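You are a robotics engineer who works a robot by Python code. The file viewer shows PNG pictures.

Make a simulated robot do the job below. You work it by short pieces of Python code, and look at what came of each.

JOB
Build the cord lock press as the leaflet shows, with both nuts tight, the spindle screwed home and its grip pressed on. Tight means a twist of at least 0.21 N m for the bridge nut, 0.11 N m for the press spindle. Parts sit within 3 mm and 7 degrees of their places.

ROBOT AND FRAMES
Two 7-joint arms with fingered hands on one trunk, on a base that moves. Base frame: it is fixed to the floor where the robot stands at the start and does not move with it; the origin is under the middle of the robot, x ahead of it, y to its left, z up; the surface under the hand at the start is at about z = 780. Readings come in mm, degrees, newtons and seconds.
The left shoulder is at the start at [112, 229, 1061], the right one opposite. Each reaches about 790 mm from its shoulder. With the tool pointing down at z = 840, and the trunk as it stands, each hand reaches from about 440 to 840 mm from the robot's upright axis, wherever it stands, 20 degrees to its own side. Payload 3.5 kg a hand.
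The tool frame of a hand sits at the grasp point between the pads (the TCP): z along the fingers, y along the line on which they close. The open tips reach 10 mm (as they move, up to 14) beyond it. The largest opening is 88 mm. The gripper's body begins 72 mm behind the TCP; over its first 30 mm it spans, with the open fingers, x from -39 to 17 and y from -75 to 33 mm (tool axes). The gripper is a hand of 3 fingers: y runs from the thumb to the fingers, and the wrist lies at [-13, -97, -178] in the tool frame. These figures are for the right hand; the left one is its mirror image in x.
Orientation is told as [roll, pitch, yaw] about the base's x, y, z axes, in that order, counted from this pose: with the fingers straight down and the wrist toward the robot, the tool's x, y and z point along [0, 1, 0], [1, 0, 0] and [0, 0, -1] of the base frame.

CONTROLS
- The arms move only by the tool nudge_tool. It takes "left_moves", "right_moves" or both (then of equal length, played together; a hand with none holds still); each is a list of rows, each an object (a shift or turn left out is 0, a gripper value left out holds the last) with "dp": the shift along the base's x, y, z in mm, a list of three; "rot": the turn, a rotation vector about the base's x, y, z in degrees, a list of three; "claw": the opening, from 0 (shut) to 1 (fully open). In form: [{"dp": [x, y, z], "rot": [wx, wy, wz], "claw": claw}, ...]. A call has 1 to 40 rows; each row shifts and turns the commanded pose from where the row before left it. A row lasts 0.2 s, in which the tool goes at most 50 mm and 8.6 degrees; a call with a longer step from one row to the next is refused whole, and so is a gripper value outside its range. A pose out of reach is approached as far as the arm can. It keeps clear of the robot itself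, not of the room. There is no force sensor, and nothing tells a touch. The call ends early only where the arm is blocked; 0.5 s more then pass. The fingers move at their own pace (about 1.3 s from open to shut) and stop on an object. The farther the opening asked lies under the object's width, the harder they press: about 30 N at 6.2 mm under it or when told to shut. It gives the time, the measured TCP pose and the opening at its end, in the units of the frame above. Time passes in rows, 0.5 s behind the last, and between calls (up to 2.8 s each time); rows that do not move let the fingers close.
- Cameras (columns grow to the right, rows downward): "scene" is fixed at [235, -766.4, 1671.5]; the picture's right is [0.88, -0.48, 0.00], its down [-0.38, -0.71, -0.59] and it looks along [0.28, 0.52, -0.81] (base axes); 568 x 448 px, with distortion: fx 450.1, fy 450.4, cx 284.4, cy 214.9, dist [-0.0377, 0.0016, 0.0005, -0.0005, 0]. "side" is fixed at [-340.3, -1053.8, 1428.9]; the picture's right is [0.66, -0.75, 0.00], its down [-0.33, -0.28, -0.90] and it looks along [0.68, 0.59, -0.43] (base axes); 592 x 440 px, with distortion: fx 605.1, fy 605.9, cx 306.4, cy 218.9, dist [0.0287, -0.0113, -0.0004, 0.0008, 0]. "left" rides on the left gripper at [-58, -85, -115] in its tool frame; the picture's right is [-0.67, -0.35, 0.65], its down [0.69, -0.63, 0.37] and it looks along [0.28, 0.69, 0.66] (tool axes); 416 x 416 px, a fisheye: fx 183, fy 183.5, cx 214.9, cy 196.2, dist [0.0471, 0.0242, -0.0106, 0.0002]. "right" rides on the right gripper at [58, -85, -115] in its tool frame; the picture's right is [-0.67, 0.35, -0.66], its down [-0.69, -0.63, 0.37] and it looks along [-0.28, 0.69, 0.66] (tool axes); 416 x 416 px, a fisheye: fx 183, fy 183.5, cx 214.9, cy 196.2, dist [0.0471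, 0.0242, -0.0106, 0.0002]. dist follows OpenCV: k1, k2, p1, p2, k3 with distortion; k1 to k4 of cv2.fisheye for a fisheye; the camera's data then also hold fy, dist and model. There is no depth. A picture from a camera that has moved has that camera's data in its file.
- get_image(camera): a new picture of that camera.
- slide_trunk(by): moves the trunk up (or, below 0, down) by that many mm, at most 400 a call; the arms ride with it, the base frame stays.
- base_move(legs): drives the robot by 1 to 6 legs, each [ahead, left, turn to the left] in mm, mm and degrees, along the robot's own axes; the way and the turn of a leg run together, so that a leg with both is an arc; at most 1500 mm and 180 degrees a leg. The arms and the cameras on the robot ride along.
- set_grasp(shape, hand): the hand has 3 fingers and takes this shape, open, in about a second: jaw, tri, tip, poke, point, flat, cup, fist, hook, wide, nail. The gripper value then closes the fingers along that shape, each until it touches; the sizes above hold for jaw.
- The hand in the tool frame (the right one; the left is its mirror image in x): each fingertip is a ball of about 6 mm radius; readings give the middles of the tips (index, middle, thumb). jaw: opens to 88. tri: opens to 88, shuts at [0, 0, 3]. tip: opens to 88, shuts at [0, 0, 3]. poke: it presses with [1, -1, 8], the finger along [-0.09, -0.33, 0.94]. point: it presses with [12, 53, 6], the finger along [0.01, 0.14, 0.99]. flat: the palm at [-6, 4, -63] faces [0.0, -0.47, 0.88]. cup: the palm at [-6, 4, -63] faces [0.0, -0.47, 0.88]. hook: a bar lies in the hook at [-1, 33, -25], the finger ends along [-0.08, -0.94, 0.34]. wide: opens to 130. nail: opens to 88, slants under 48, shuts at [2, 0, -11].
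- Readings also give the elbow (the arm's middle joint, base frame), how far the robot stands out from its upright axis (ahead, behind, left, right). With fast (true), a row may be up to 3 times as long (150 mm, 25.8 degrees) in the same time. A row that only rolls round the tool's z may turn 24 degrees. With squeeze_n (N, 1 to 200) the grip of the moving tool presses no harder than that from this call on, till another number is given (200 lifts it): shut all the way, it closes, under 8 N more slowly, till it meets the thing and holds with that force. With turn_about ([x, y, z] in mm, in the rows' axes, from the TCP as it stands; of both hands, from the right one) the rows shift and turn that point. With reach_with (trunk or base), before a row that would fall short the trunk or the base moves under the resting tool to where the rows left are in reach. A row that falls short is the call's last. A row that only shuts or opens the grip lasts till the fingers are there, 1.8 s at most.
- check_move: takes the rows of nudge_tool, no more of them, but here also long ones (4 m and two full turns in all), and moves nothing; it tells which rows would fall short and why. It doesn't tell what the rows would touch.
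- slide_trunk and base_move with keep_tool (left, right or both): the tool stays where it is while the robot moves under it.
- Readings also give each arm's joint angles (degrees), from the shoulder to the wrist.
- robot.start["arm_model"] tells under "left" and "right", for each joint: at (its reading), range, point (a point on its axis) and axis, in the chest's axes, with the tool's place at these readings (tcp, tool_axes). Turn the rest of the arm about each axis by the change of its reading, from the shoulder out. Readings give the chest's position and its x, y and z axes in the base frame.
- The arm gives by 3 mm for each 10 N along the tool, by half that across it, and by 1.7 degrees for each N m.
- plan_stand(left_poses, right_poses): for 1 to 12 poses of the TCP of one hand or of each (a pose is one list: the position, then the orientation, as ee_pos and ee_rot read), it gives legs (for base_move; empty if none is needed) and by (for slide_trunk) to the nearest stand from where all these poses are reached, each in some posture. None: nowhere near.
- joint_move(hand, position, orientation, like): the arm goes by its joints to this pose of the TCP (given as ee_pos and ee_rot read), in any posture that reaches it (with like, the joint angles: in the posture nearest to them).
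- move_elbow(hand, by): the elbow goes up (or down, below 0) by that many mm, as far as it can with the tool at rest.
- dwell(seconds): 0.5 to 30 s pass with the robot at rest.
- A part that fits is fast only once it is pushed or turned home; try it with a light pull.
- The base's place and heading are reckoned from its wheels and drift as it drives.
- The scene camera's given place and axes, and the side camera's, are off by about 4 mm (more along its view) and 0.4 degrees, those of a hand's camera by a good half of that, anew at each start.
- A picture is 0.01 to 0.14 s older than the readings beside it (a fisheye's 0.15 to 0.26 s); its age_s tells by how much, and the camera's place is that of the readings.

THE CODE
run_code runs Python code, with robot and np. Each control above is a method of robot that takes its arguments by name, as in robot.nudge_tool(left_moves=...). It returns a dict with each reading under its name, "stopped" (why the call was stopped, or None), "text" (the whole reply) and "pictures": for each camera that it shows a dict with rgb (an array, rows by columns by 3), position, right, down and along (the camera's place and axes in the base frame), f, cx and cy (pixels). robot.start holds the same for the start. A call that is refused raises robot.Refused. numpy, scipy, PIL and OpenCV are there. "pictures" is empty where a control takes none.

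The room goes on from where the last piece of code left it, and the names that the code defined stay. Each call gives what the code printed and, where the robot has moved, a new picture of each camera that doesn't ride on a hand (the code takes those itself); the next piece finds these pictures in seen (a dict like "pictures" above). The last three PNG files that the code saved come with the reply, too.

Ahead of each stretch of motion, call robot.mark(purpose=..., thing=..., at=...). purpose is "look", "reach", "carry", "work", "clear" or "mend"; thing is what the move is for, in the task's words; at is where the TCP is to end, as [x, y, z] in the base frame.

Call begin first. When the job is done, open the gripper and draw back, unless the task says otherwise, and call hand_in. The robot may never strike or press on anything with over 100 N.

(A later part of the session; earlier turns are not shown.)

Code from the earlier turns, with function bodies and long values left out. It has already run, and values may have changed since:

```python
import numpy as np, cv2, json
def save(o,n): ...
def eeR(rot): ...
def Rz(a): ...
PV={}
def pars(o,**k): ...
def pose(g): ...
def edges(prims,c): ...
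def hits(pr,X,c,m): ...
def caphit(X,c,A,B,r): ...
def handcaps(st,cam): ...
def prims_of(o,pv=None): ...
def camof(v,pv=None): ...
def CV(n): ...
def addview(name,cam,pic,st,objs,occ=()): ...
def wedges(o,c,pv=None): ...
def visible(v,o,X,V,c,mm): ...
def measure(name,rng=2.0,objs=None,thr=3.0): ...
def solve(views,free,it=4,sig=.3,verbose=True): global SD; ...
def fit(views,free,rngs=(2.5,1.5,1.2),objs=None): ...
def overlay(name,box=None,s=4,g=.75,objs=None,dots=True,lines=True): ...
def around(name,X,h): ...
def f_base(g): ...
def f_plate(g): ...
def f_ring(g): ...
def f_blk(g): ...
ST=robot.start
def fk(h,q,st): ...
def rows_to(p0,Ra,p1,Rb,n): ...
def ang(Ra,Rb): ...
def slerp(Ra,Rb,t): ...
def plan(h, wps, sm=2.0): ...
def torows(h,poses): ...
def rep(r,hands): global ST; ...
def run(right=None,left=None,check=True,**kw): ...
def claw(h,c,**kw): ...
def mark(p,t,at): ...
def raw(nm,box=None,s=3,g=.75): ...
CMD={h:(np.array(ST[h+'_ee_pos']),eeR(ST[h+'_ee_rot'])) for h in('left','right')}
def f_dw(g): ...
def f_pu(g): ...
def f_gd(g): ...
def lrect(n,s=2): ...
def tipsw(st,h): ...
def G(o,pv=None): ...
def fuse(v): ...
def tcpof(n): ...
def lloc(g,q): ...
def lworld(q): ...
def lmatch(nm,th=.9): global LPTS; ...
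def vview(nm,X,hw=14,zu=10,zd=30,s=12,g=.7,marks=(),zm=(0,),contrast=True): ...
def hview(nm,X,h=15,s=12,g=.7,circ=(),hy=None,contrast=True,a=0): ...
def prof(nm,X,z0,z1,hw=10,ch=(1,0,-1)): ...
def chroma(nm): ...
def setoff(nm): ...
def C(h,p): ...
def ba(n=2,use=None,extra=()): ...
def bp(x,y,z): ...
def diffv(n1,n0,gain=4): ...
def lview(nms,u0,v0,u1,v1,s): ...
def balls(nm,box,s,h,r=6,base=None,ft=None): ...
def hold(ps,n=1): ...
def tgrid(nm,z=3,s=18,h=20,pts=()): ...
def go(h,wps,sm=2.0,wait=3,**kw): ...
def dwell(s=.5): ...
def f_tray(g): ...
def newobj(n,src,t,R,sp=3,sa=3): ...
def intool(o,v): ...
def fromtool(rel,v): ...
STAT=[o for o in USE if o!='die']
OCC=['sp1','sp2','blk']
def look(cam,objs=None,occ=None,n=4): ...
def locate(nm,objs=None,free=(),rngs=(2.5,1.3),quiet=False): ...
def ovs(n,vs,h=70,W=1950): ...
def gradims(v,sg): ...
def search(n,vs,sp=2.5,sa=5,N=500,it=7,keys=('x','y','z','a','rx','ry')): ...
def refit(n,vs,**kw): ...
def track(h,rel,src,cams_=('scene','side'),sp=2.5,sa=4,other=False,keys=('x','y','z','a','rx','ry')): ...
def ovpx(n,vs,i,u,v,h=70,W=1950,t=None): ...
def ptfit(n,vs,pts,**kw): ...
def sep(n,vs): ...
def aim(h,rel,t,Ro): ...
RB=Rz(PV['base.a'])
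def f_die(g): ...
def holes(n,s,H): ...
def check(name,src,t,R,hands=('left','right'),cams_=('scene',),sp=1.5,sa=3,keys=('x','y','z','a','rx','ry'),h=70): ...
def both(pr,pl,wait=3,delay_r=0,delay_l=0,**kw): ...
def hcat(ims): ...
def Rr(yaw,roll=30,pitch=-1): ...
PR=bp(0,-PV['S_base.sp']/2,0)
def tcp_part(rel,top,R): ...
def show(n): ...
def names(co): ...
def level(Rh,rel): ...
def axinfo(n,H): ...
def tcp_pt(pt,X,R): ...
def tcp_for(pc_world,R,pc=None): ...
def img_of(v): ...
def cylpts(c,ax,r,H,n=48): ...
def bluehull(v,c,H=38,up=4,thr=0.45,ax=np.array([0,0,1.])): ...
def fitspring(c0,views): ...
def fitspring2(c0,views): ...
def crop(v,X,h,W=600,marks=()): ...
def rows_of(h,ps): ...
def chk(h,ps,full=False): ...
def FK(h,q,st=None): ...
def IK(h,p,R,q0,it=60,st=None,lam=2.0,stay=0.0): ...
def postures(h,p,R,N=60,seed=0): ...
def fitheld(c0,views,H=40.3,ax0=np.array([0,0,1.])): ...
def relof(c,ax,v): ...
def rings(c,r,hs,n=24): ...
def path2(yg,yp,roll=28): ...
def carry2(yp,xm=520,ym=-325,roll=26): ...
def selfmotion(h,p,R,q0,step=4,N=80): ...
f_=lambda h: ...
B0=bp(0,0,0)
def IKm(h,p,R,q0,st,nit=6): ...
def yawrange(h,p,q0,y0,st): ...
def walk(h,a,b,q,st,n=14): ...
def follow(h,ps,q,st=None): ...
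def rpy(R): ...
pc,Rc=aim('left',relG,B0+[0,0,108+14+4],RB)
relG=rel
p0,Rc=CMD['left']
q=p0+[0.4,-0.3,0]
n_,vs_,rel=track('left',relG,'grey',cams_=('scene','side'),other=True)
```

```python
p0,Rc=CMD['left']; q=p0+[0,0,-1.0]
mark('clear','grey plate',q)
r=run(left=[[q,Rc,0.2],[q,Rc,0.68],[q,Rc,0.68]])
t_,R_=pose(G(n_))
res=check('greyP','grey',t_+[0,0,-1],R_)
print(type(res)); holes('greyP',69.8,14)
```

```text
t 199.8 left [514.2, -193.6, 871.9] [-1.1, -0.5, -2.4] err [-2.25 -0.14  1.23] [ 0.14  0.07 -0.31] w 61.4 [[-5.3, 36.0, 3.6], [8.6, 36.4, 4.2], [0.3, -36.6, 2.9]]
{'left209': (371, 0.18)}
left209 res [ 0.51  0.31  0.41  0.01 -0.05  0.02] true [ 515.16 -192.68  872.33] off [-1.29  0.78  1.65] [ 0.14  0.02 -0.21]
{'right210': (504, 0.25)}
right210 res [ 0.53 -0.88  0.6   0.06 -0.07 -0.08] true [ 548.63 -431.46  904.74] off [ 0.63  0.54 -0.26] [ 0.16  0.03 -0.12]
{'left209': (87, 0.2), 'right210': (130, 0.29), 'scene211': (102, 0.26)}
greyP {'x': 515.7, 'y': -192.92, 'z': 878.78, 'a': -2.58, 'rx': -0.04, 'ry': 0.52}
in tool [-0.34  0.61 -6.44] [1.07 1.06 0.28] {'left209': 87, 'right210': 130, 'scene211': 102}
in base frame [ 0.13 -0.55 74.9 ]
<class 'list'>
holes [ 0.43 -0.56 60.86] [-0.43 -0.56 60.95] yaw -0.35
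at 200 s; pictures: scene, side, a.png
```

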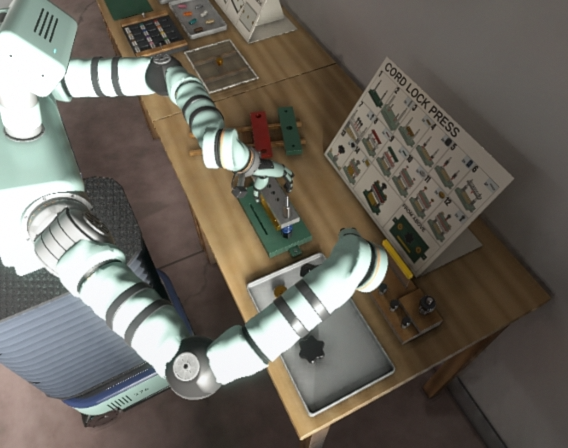

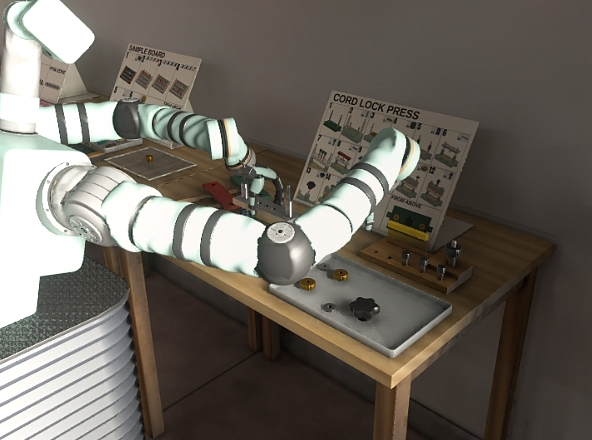

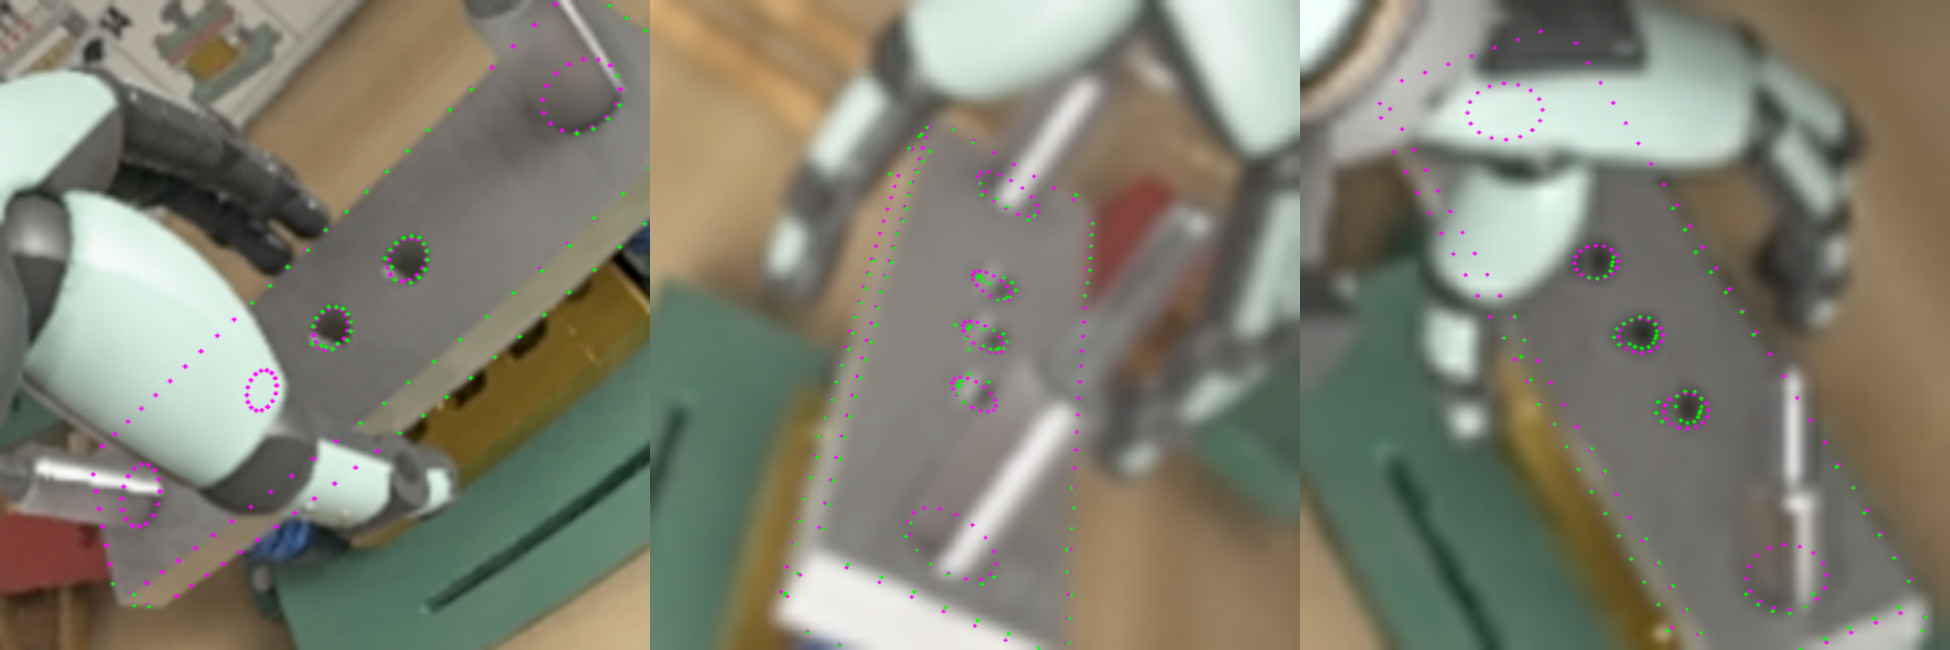

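```python
STAT.append('greyP')
g=G('pu1'); U=np.array([g['x'],g['y'],g['z']])
PCT=np.array([0.6,-0.3,2.7])
Ru=Rr(52,0,-4); tgt=tcp_for(U+[0,0,-5.5],Ru,PCT); print(tgt)
mark('reach','first punch',tgt)
r=robot.set_grasp(shape='tip',hand='right'); rep(r,['right'])
RLw=Rz(-50)@eeR([0,0,0]); PLw=np.array([564,-10,903.])
p0,Rc=CMD['left']
pl=plan('left',[(p0+[0,0,20],Rc,12,0.68),(np.array([518,-188,962.]),Rc,26,0.68),(np.array([530,-110,975.]),Rz(-15)@eeR([0,0,0]),32,0.68),(PLw,RLw,28,0.68)])
pr=plan('right',[(C('right',tgt+[-8,6,48]),Ru,18,0.32),(C('right',tgt+[0,0,20]),Ru,9,0.32)])
r=both(pr,pl)
vL=look('left'); locate(vL)
vR=look('right'); locate(vR); print('want',tgt+[0,0,20],ST['right_joint angles'])
save(overlay(vR,s=4),'a.png'); save(overlay(vL,s=4),'b.png')
```

```text
[ 620.12 -488.91  824.83]
t 200.7 right [547.5, -431.0, 903.5] [0.1, -3.0, 51.9] err [-0.5  1.  -1.5] [ 0.06  0.08 -0.09] w 78.4 [[0.3, 50.0, 1.8], [-8.6, -3.4, -36.1], [0.3, -49.5, 1.1]]
t 204.4 right [619.6, -489.3, 844.1] [-0.1, -3.8, 52.0] err [ 0.11  0.14 -0.99] [-0.22  0.04 -0.01] w 27.6 [[0.4, 20.1, 2.6], [-8.4, -3.1, -40.0], [-0.3, -20.4, 3.3]]
t 204.4 left [562.4, -9.2, 905.2] [0.2, 0.0, -49.8] err [-1.6  0.8  2.2] [ 0.13 -0.15  0.2 ] w 61.1 [[-5.3, 36.0, 3.6], [8.6, 36.4, 4.2], [0.3, -36.6, 2.9]]
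{'left212': (787, 0.2)}
left212 res [ 1.61  0.37  0.25  0.03  0.05 -0.05] true [564.54  -8.63 905.52] off [0.54 1.37 2.52] [ 0.09 -0.1   0.12]
{'right213': (672, 0.25)}
right213 res [-0.16  0.    0.01  0.11 -0.18 -0.07] true [ 619.58 -489.33  843.83] off [ 0.09  0.11 -1.26] [-0.03 -0.08  0.03]
want [ 620.12 -488.91  844.83] [61.5, 67.3, -14.4, 46.7, 130.2, -102.6, -35.3]
at 204 s; pictures: scene, side, a.png, b.png
```

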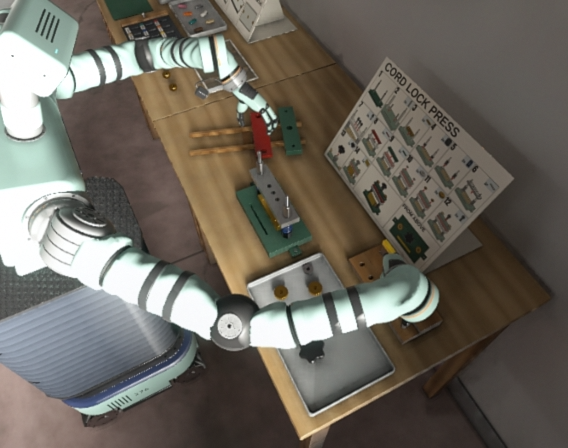

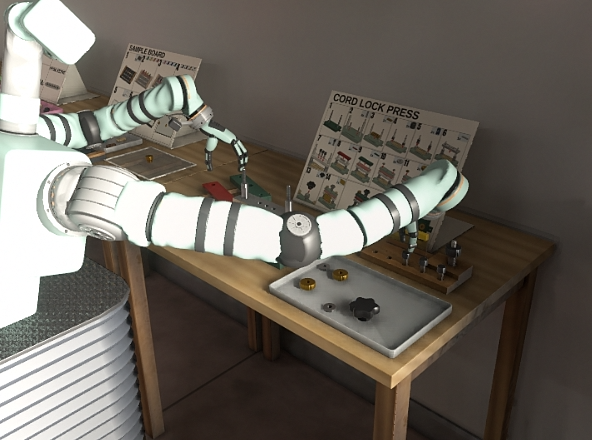

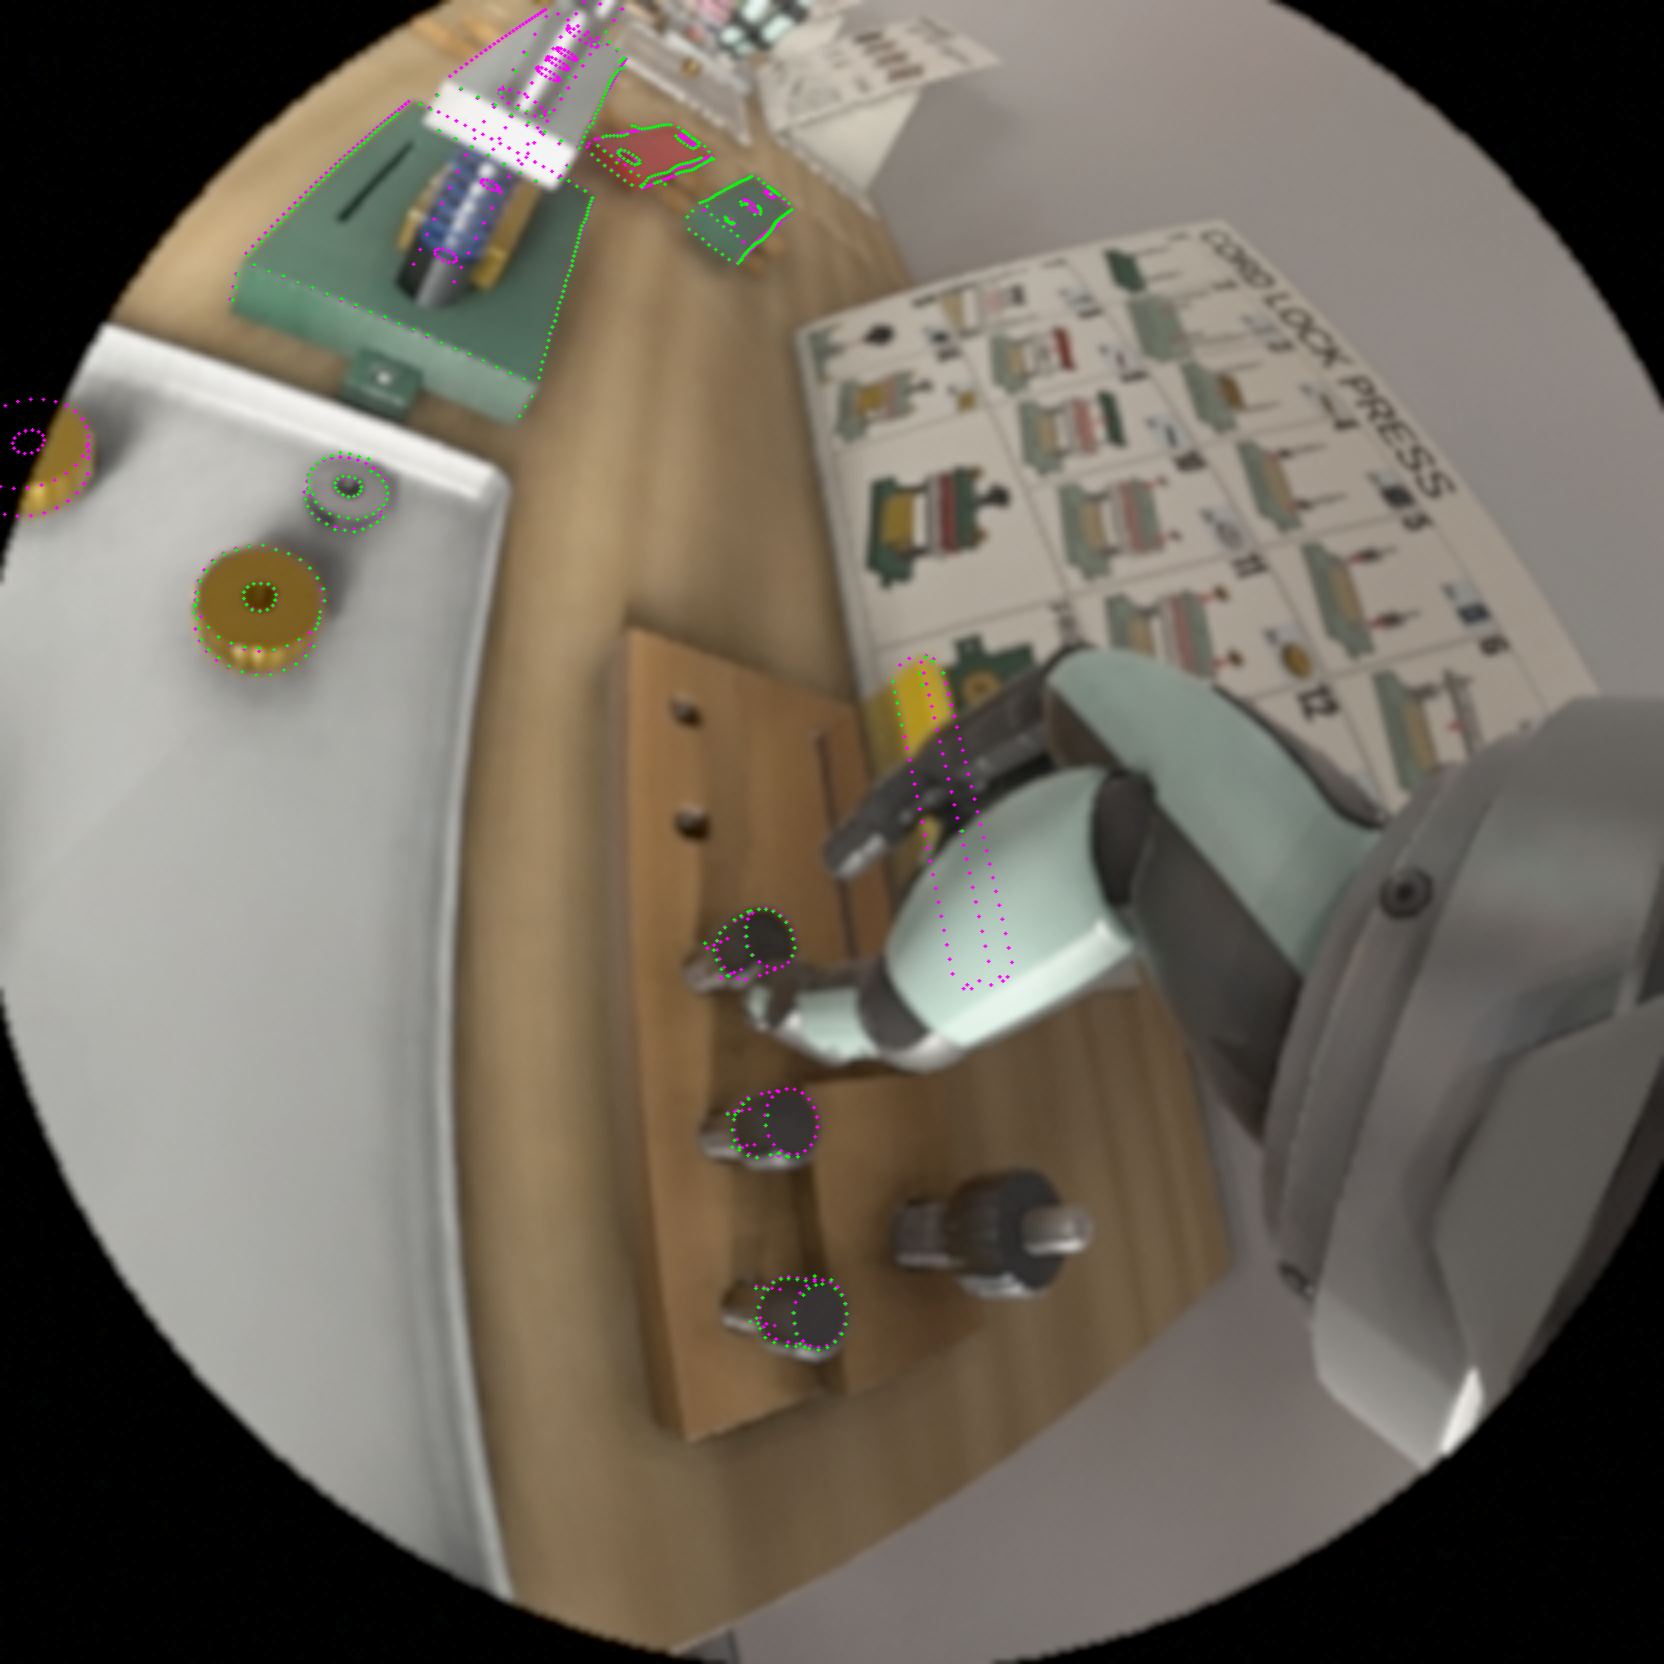

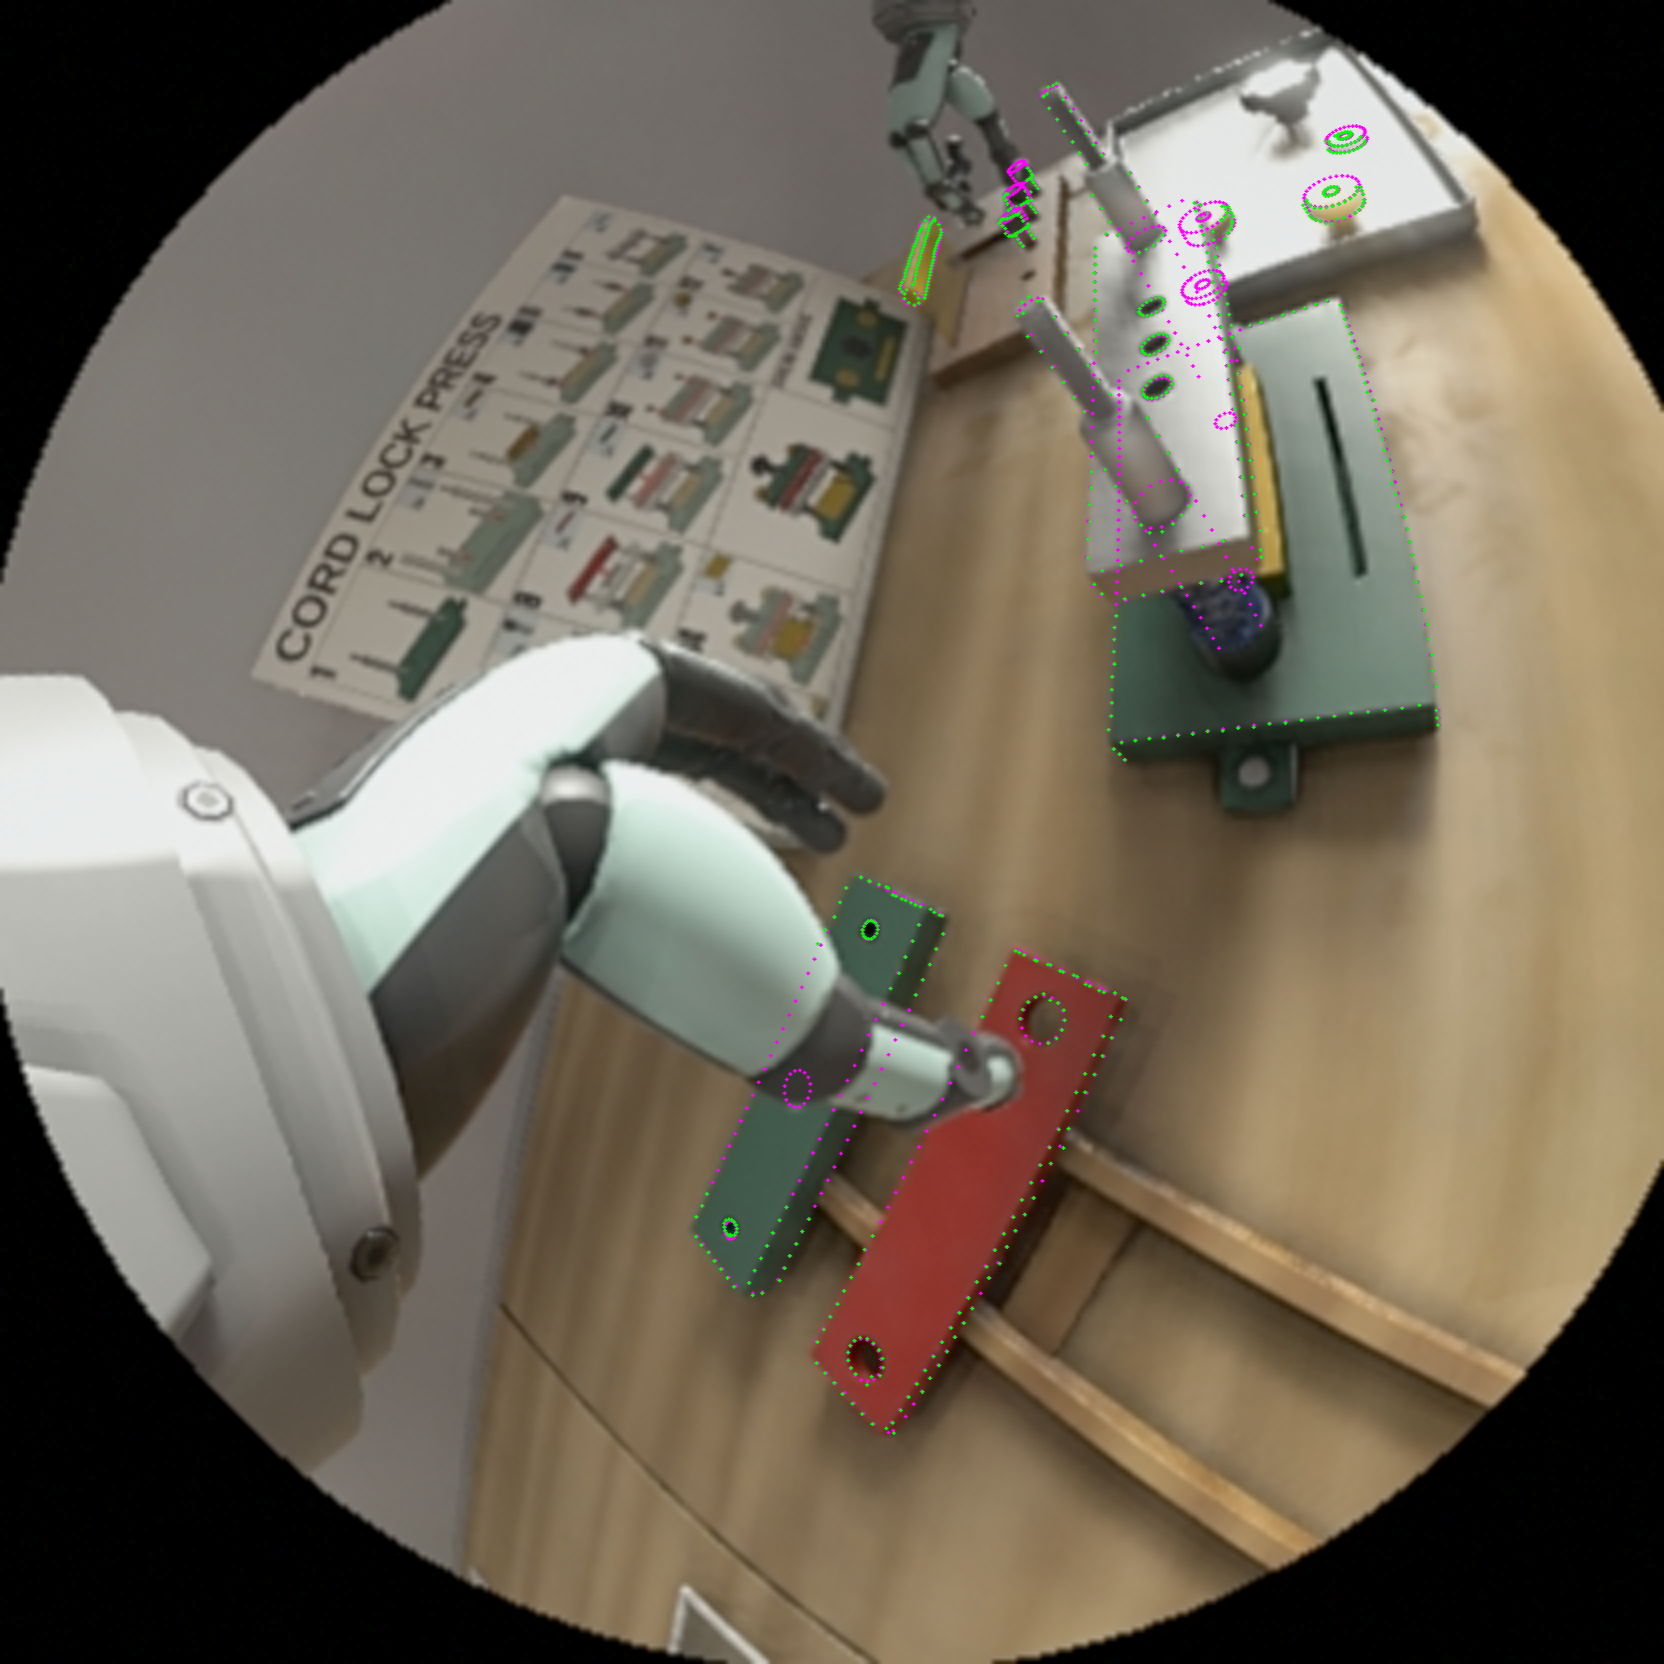

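```python
vD=look('side')
vs=['right213','right176','right177','right135','right153',vD]
save(hcat([vview(v,U,hw=13,zu=10,zd=34,s=12,zm=(0,-12,-28)) for v in vs]),'a.png')
save(hcat([hview(v,U,h=13,s=12,circ=[]) for v in vs]),'b.png')
```

```text
at 204 s; pictures: a.png, b.png
```

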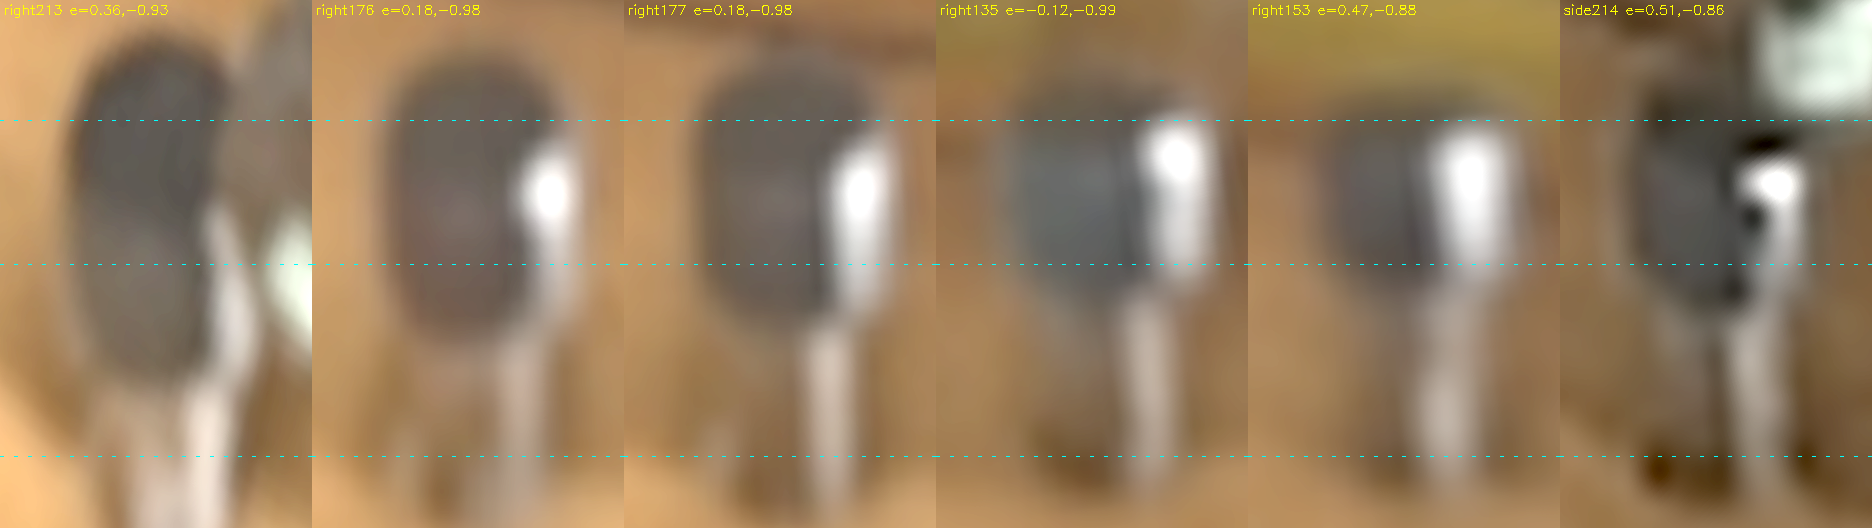

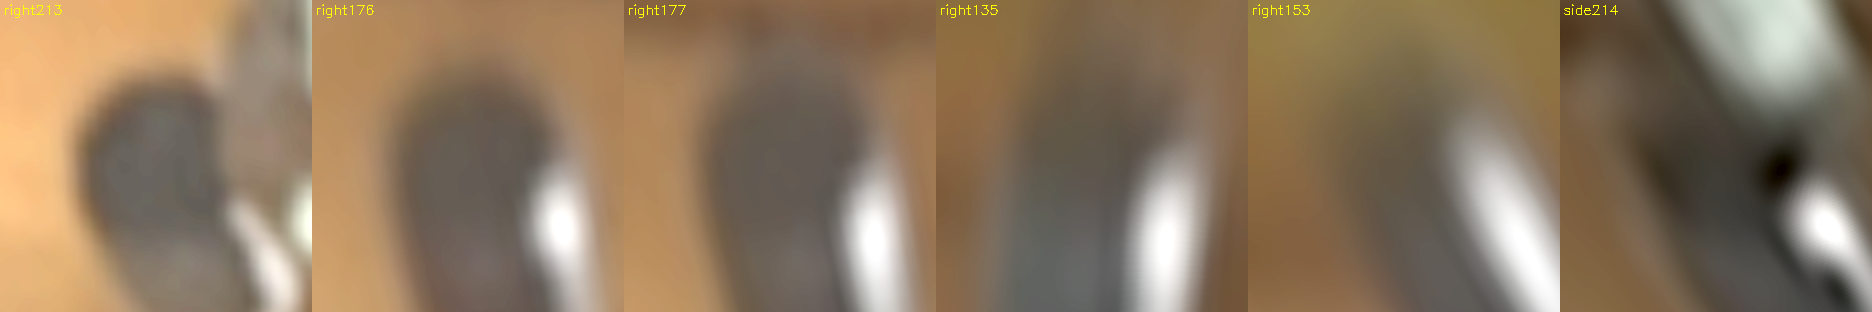

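```python
PV['S_pu.r']=7.9; PV['S_pu.H']=12.0; PV['S_pu.rs']=4.0
for nm in('pu1','pu2','pu3'):
    PV[nm+'.x']+=0.05; PV[nm+'.y']-=0.5; STAT.remove(nm); OCC.append(nm)
vR=look('right'); locate(vR)
def posof(nm): g=G(nm); return np.array([g['x'],g['y'],g['z']])
U=posof('pu1'); tgt=tcp_for(U+[0,0,-5.5],Ru,PCT)
r=go('right',[(C('right',tgt)-[0.2,0.4,0.8],Ru,5,0.32)],sm=1)
vR=look('right'); locate(vR)
print('want',tgt); t,Rt=tcpof(vR); print('top in tool',Rt.T@(U-t),'pinch pt',Rt.T@(U+[0,0,-5.5]-t))
save(hcat([crop(vR,U,30,W=800,marks=[rings(U,8,[0,-12],40)]),np.array(vview(vR,U,hw=16,zu=14,zd=34,s=16,zm=(0,-12,-28)))]),'a.png')
```

```text
{'right215': (587, 0.22)}
right215 res [-0.4  -0.32  0.27  0.07 -0.17 -0.08] true [ 619.34 -489.65  844.09] off [-0.15 -0.21 -1.  ] [-0.06 -0.06  0.01]
t 206.3 right [621.8, -489.4, 825.4] [-0.1, -3.8, 52.0] err [1.69 0.2  0.37] [-0.22  0.04 -0.01] w 27.6 [[0.4, 20.1, 2.6], [-8.4, -3.1, -40.0], [-0.3, -20.4, 3.3]]
{'right216': (541, 0.22)}
right216 res [-0.1   1.49 -1.1   0.12 -0.15 -0.05] true [ 621.6  -488.28  823.66] off [ 1.49  1.32 -1.37] [-0.01 -0.09 -0.01]
want [ 620.17 -489.41  824.83]
top in tool [ 1.03 -1.6  -4.08] pinch pt [ 1.04 -1.99  1.41]
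at 206 s; pictures: scene, side, a.png
```

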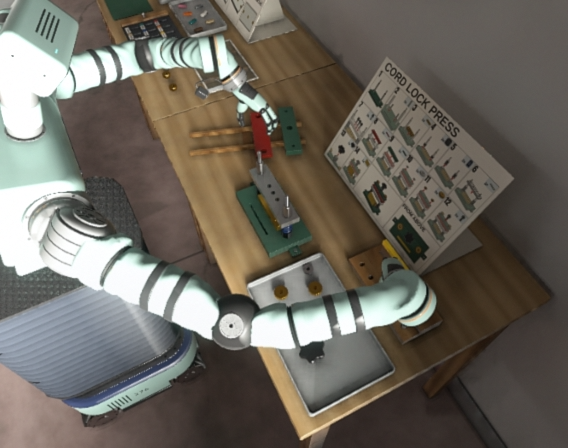

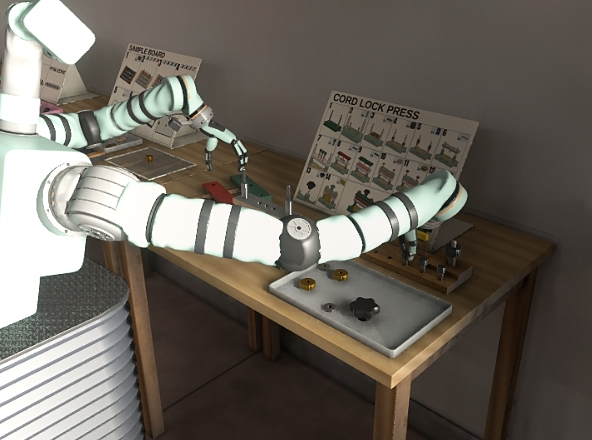

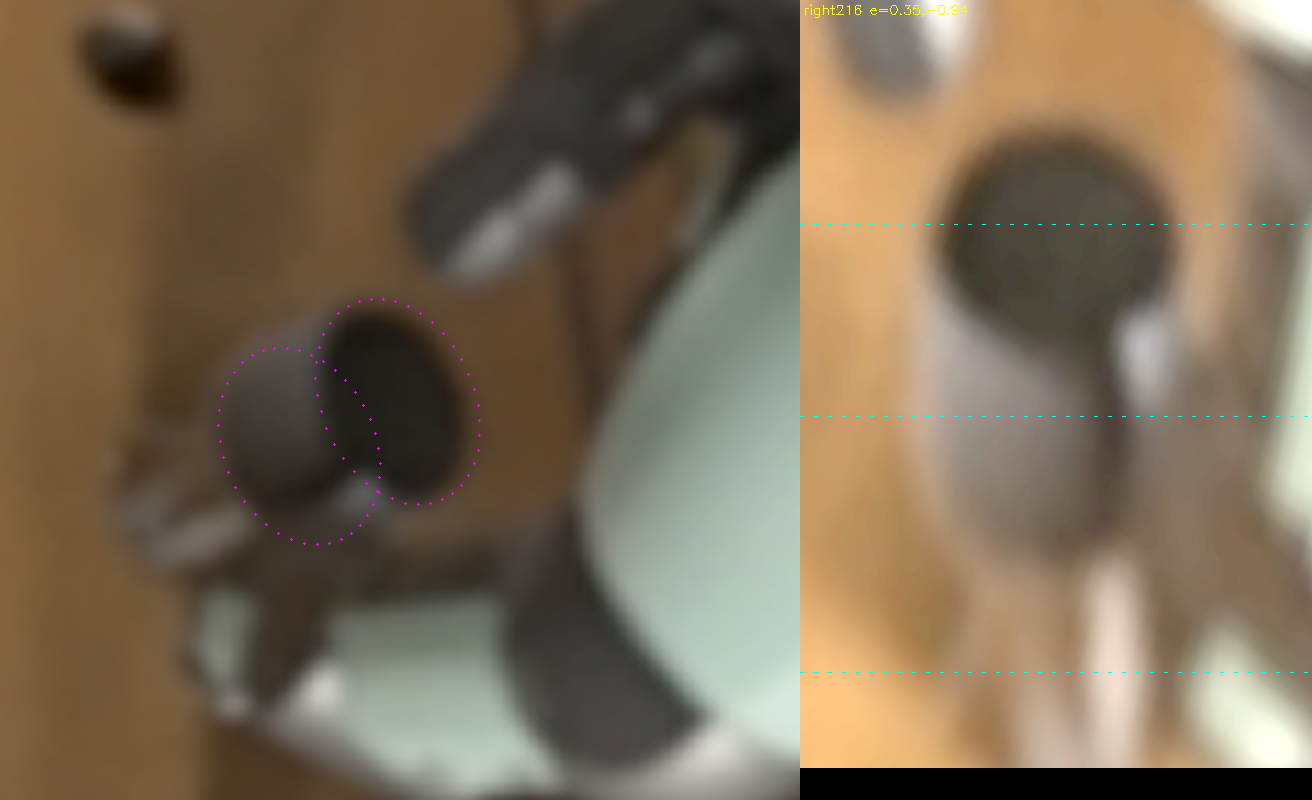

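```python
p=CMD['right'][0]+Ru@np.array([0.3,-1.6,0])+[0,0,0.3]
r=run(right=[[p,Ru,0.32],[p+[0,0,0.01],Ru,0.32],[p,Ru,0.06],[p,Ru,0.06],[p,Ru,0.06]],squeeze_n=7)
vR=look('right'); locate(vR); t,Rt=tcpof(vR); print('top in tool',Rt.T@(U-t),'pinch pt',Rt.T@(U+[0,0,-5.5]-t))
save(hcat([crop(vR,U,30,W=800,marks=[rings(U,8,[0,-12],40)]),np.array(vview(vR,U,hw=16,zu=14,zd=34,s=16,zm=(0,-12,-28)))]),'a.png')
```

```text
t 208.2 right [620.3, -490.3, 825.6] [-0.1, -3.8, 52.0] err [1.41 0.37 0.38] [-0.22  0.04 -0.01] w 11.7 [[0.9, 11.1, 4.4], [-7.0, -3.1, -45.2], [0.7, -13.1, 2.0]]
{'right217': (542, 0.22)}
right217 res [ 0.36  0.87 -0.48  0.15 -0.15 -0.12] true [ 620.47 -489.51  824.34] off [ 1.58  1.16 -0.88] [-0.02 -0.12 -0.03]
top in tool [ 0.9   0.01 -3.29] pinch pt [ 0.91 -0.38  2.19]
at 208 s; pictures: scene, side, a.png
```

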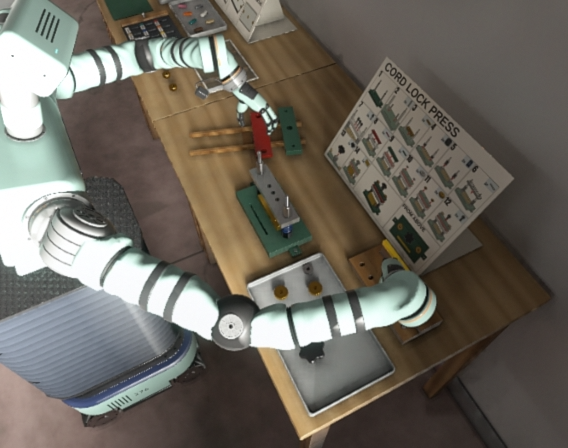

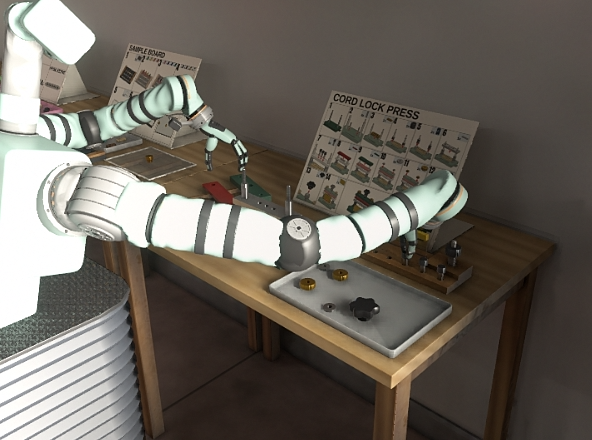

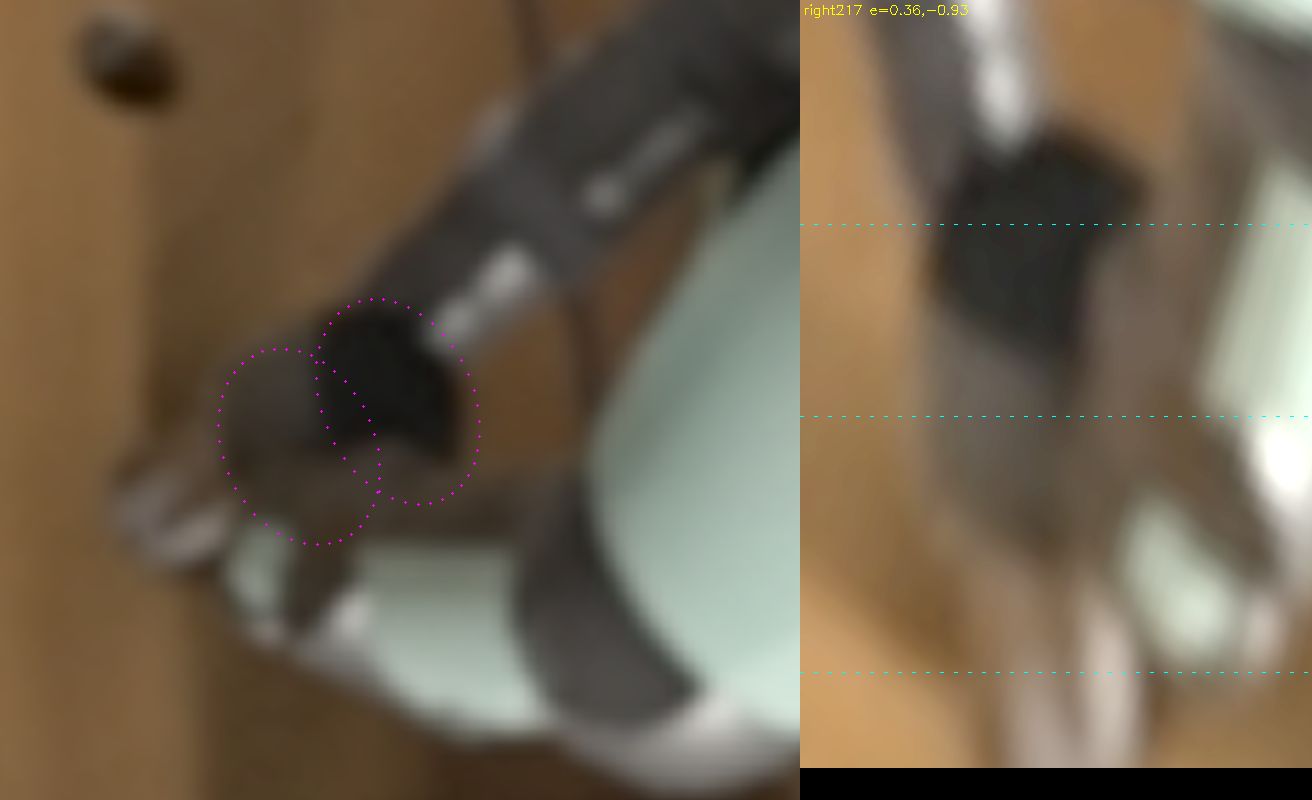

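```python
OCC.remove('pu1')
relU=intool('pu1',vR)
tGP,RGP=pose(G('greyP'))
HOL={k:tGP+RGP@np.array([0,22.2*k,0]) for k in(1,0,-1)}; print(HOL)
Rh=Rr(-2,0,-4)
tg=tcp_part(relU,HOL[1]+[0,0,43+6],Rh)
mark('carry','first punch into the grey plate',tcp_part(relU,HOL[1]+[0,0,12],Rh))
p0=CMD['right'][0].copy()
wU=lambda p0,tg:[(p0+[0,0,22],Ru,5),(p0+[-4,6,62],Ru,18),(np.array([562,-290,968.]),Rr(18,0,-4),34),(C('right',tg+[8,-14,34]),Rh,26),(C('right',tg),Rh,10)]
r=go('right',wU(p0,tg))
vR=look('right'); locate(vR); vL=look('left'); locate(vL); vD=look('side'); vS=look('scene')
t,Rt=tcpof(vR); c0=t+Rt@relU[0]; print(c0,HOL[1],ST['right_joint angles'])
save(hcat([vview(v,HOL[1],hw=16,zu=60,zd=12,s=14,zm=(0,49,37)) for v in (vR,vL,vD,vS)]),'a.png')
```

```text
{1: array([ 516.7 , -170.75,  878.76]), 0: array([ 515.7 , -192.92,  878.78]), -1: array([ 514.69, -215.1 ,  878.79])}
t 214.3 right [514.9, -173.5, 925.1] [0.1, -4.0, -2.0] err [-0.4  -0.68 -0.26] [ 0.1  -0.    0.01] w 9.8 [[0.9, 11.1, 4.4], [-7.5, -1.9, -50.5], [0.7, -13.0, 2.4]]
{'right218': (639, 0.2)}
right218 res [-0.22  0.65  0.52  0.01 -0.02 -0.04] true [ 514.89 -172.76  925.48] off [-0.42  0.06  0.12] [ 0.14 -0.04 -0.  ]
{'left219': (639, 0.21)}
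left219 res [ 0.94  0.36  0.32 -0.01  0.07 -0.01] true [563.95  -8.3  905.72] off [-0.05  1.7   2.72] [ 0.08 -0.11  0.19]
[ 514.7  -171.86  928.77] [ 516.7  -170.75  878.76] [84.7, 71.0, -49.4, 131.6, 95.1, -112.3, 115.0]
at 214 s; pictures: scene, side, a.png
```

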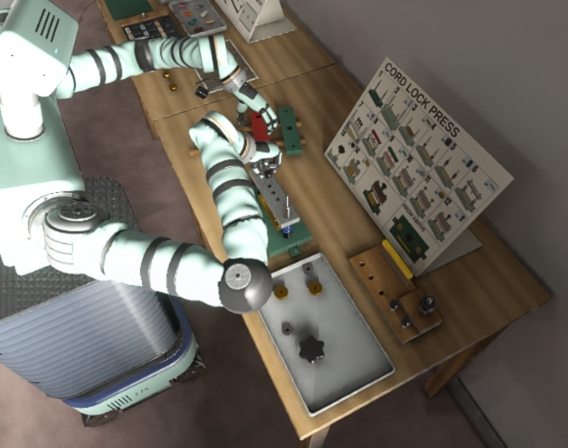

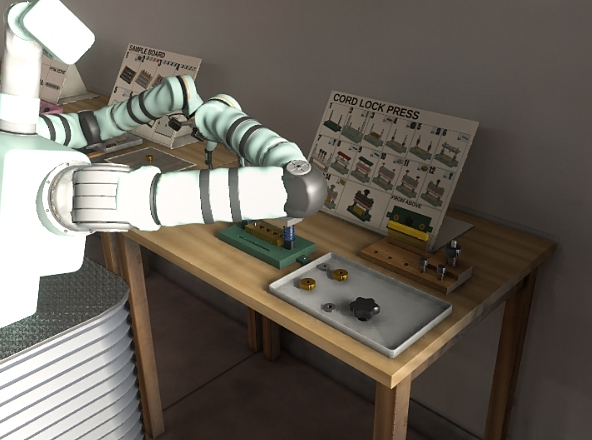

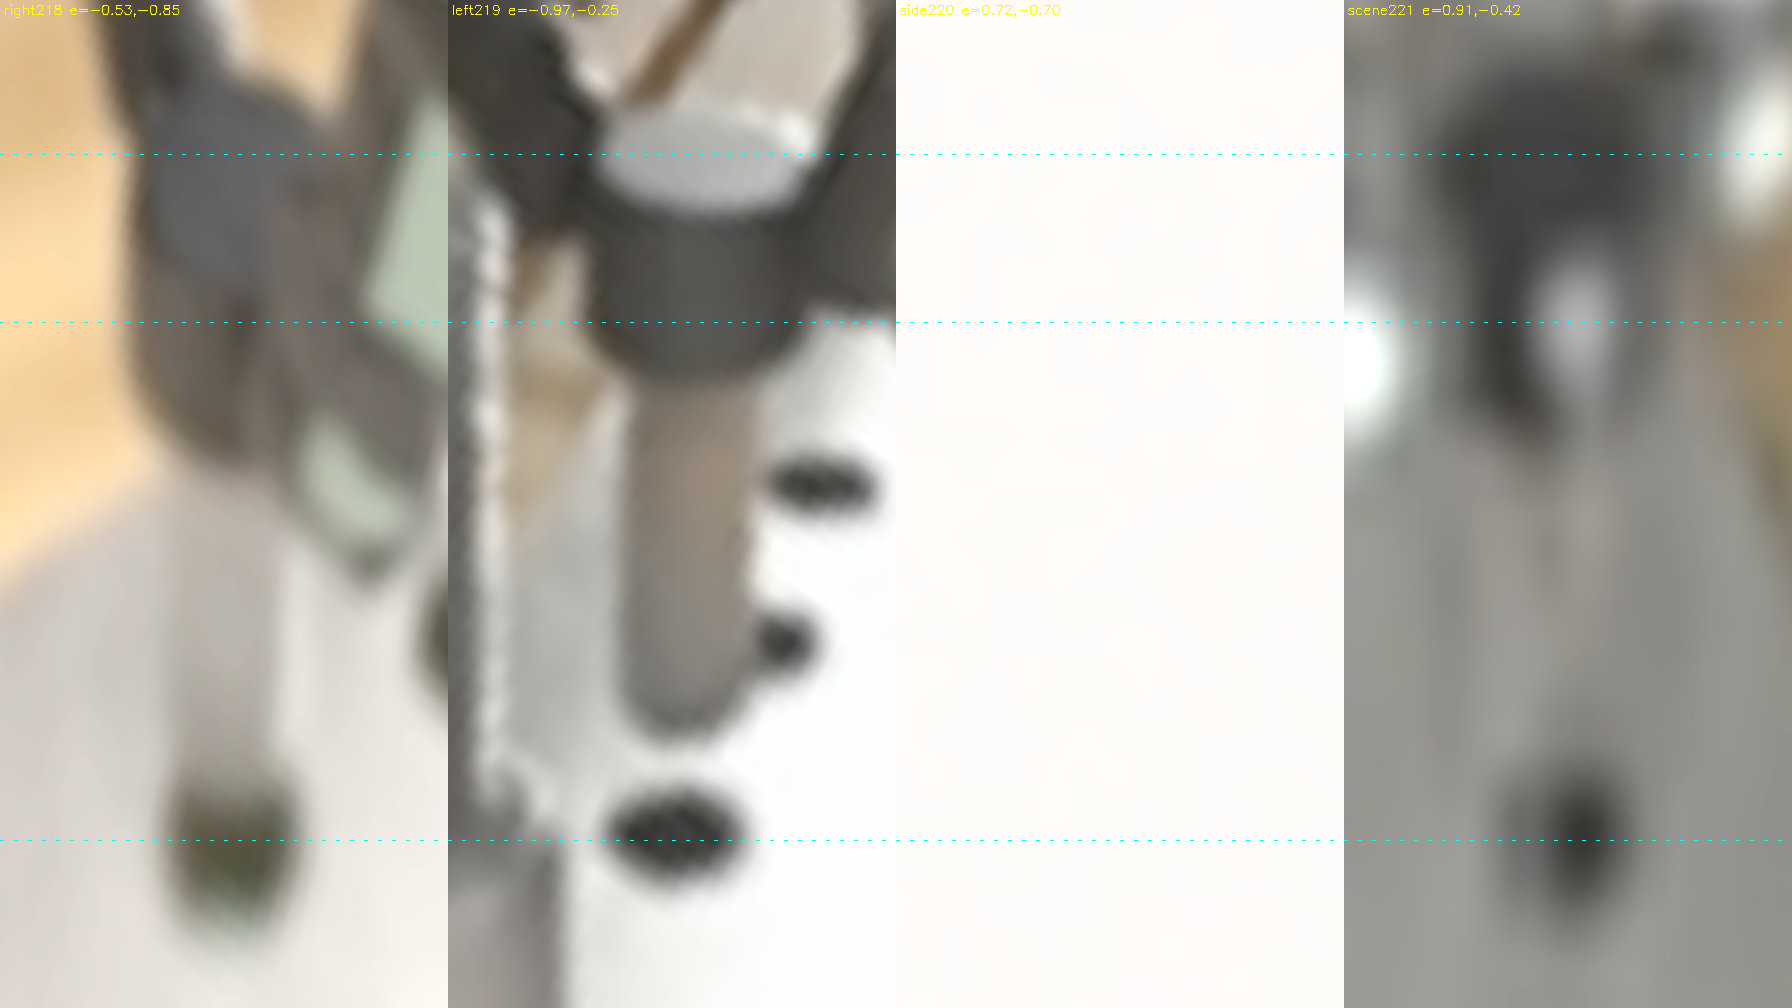

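```python
p0=CMD['right'][0].copy(); q=p0+[0.6,-1.3,-6.5]
r=go('right',[(q,Rh,2.2)],sm=0.8)
def lookhole(X,zu=45,zd=10,s=18,zm=(0,)):
    global vR,vL,vS
    vR=look('right'); locate(vR,quiet=True); vL=look('left'); locate(vL,quiet=True); vS=look('scene')
    save(hcat([vview(v,X,hw=14,zu=zu,zd=zd,s=s,zm=zm) for v in (vR,vL,vS)]),'a.png')
    print(tcpof(vR)[0])
lookhole(HOL[1])
```

```text
t 215.8 right [516.0, -174.5, 919.0] [0.2, -4.0, -2.0] err [ 0.1  -0.38  0.14] [ 0.2  -0.01  0.01] w 9.8 [[0.9, 11.1, 4.4], [-7.5, -1.9, -50.5], [0.7, -13.0, 2.4]]
true [ 516.42 -174.09  918.8 ] off [ 0.52  0.02 -0.07] [ 0.15 -0.03  0.01]
true [563.94  -8.27 905.77] off [-0.06  1.73  2.77] [ 0.08 -0.1   0.19]
[ 516.42 -174.09  918.8 ]
at 216 s; pictures: scene, side, a.png
```

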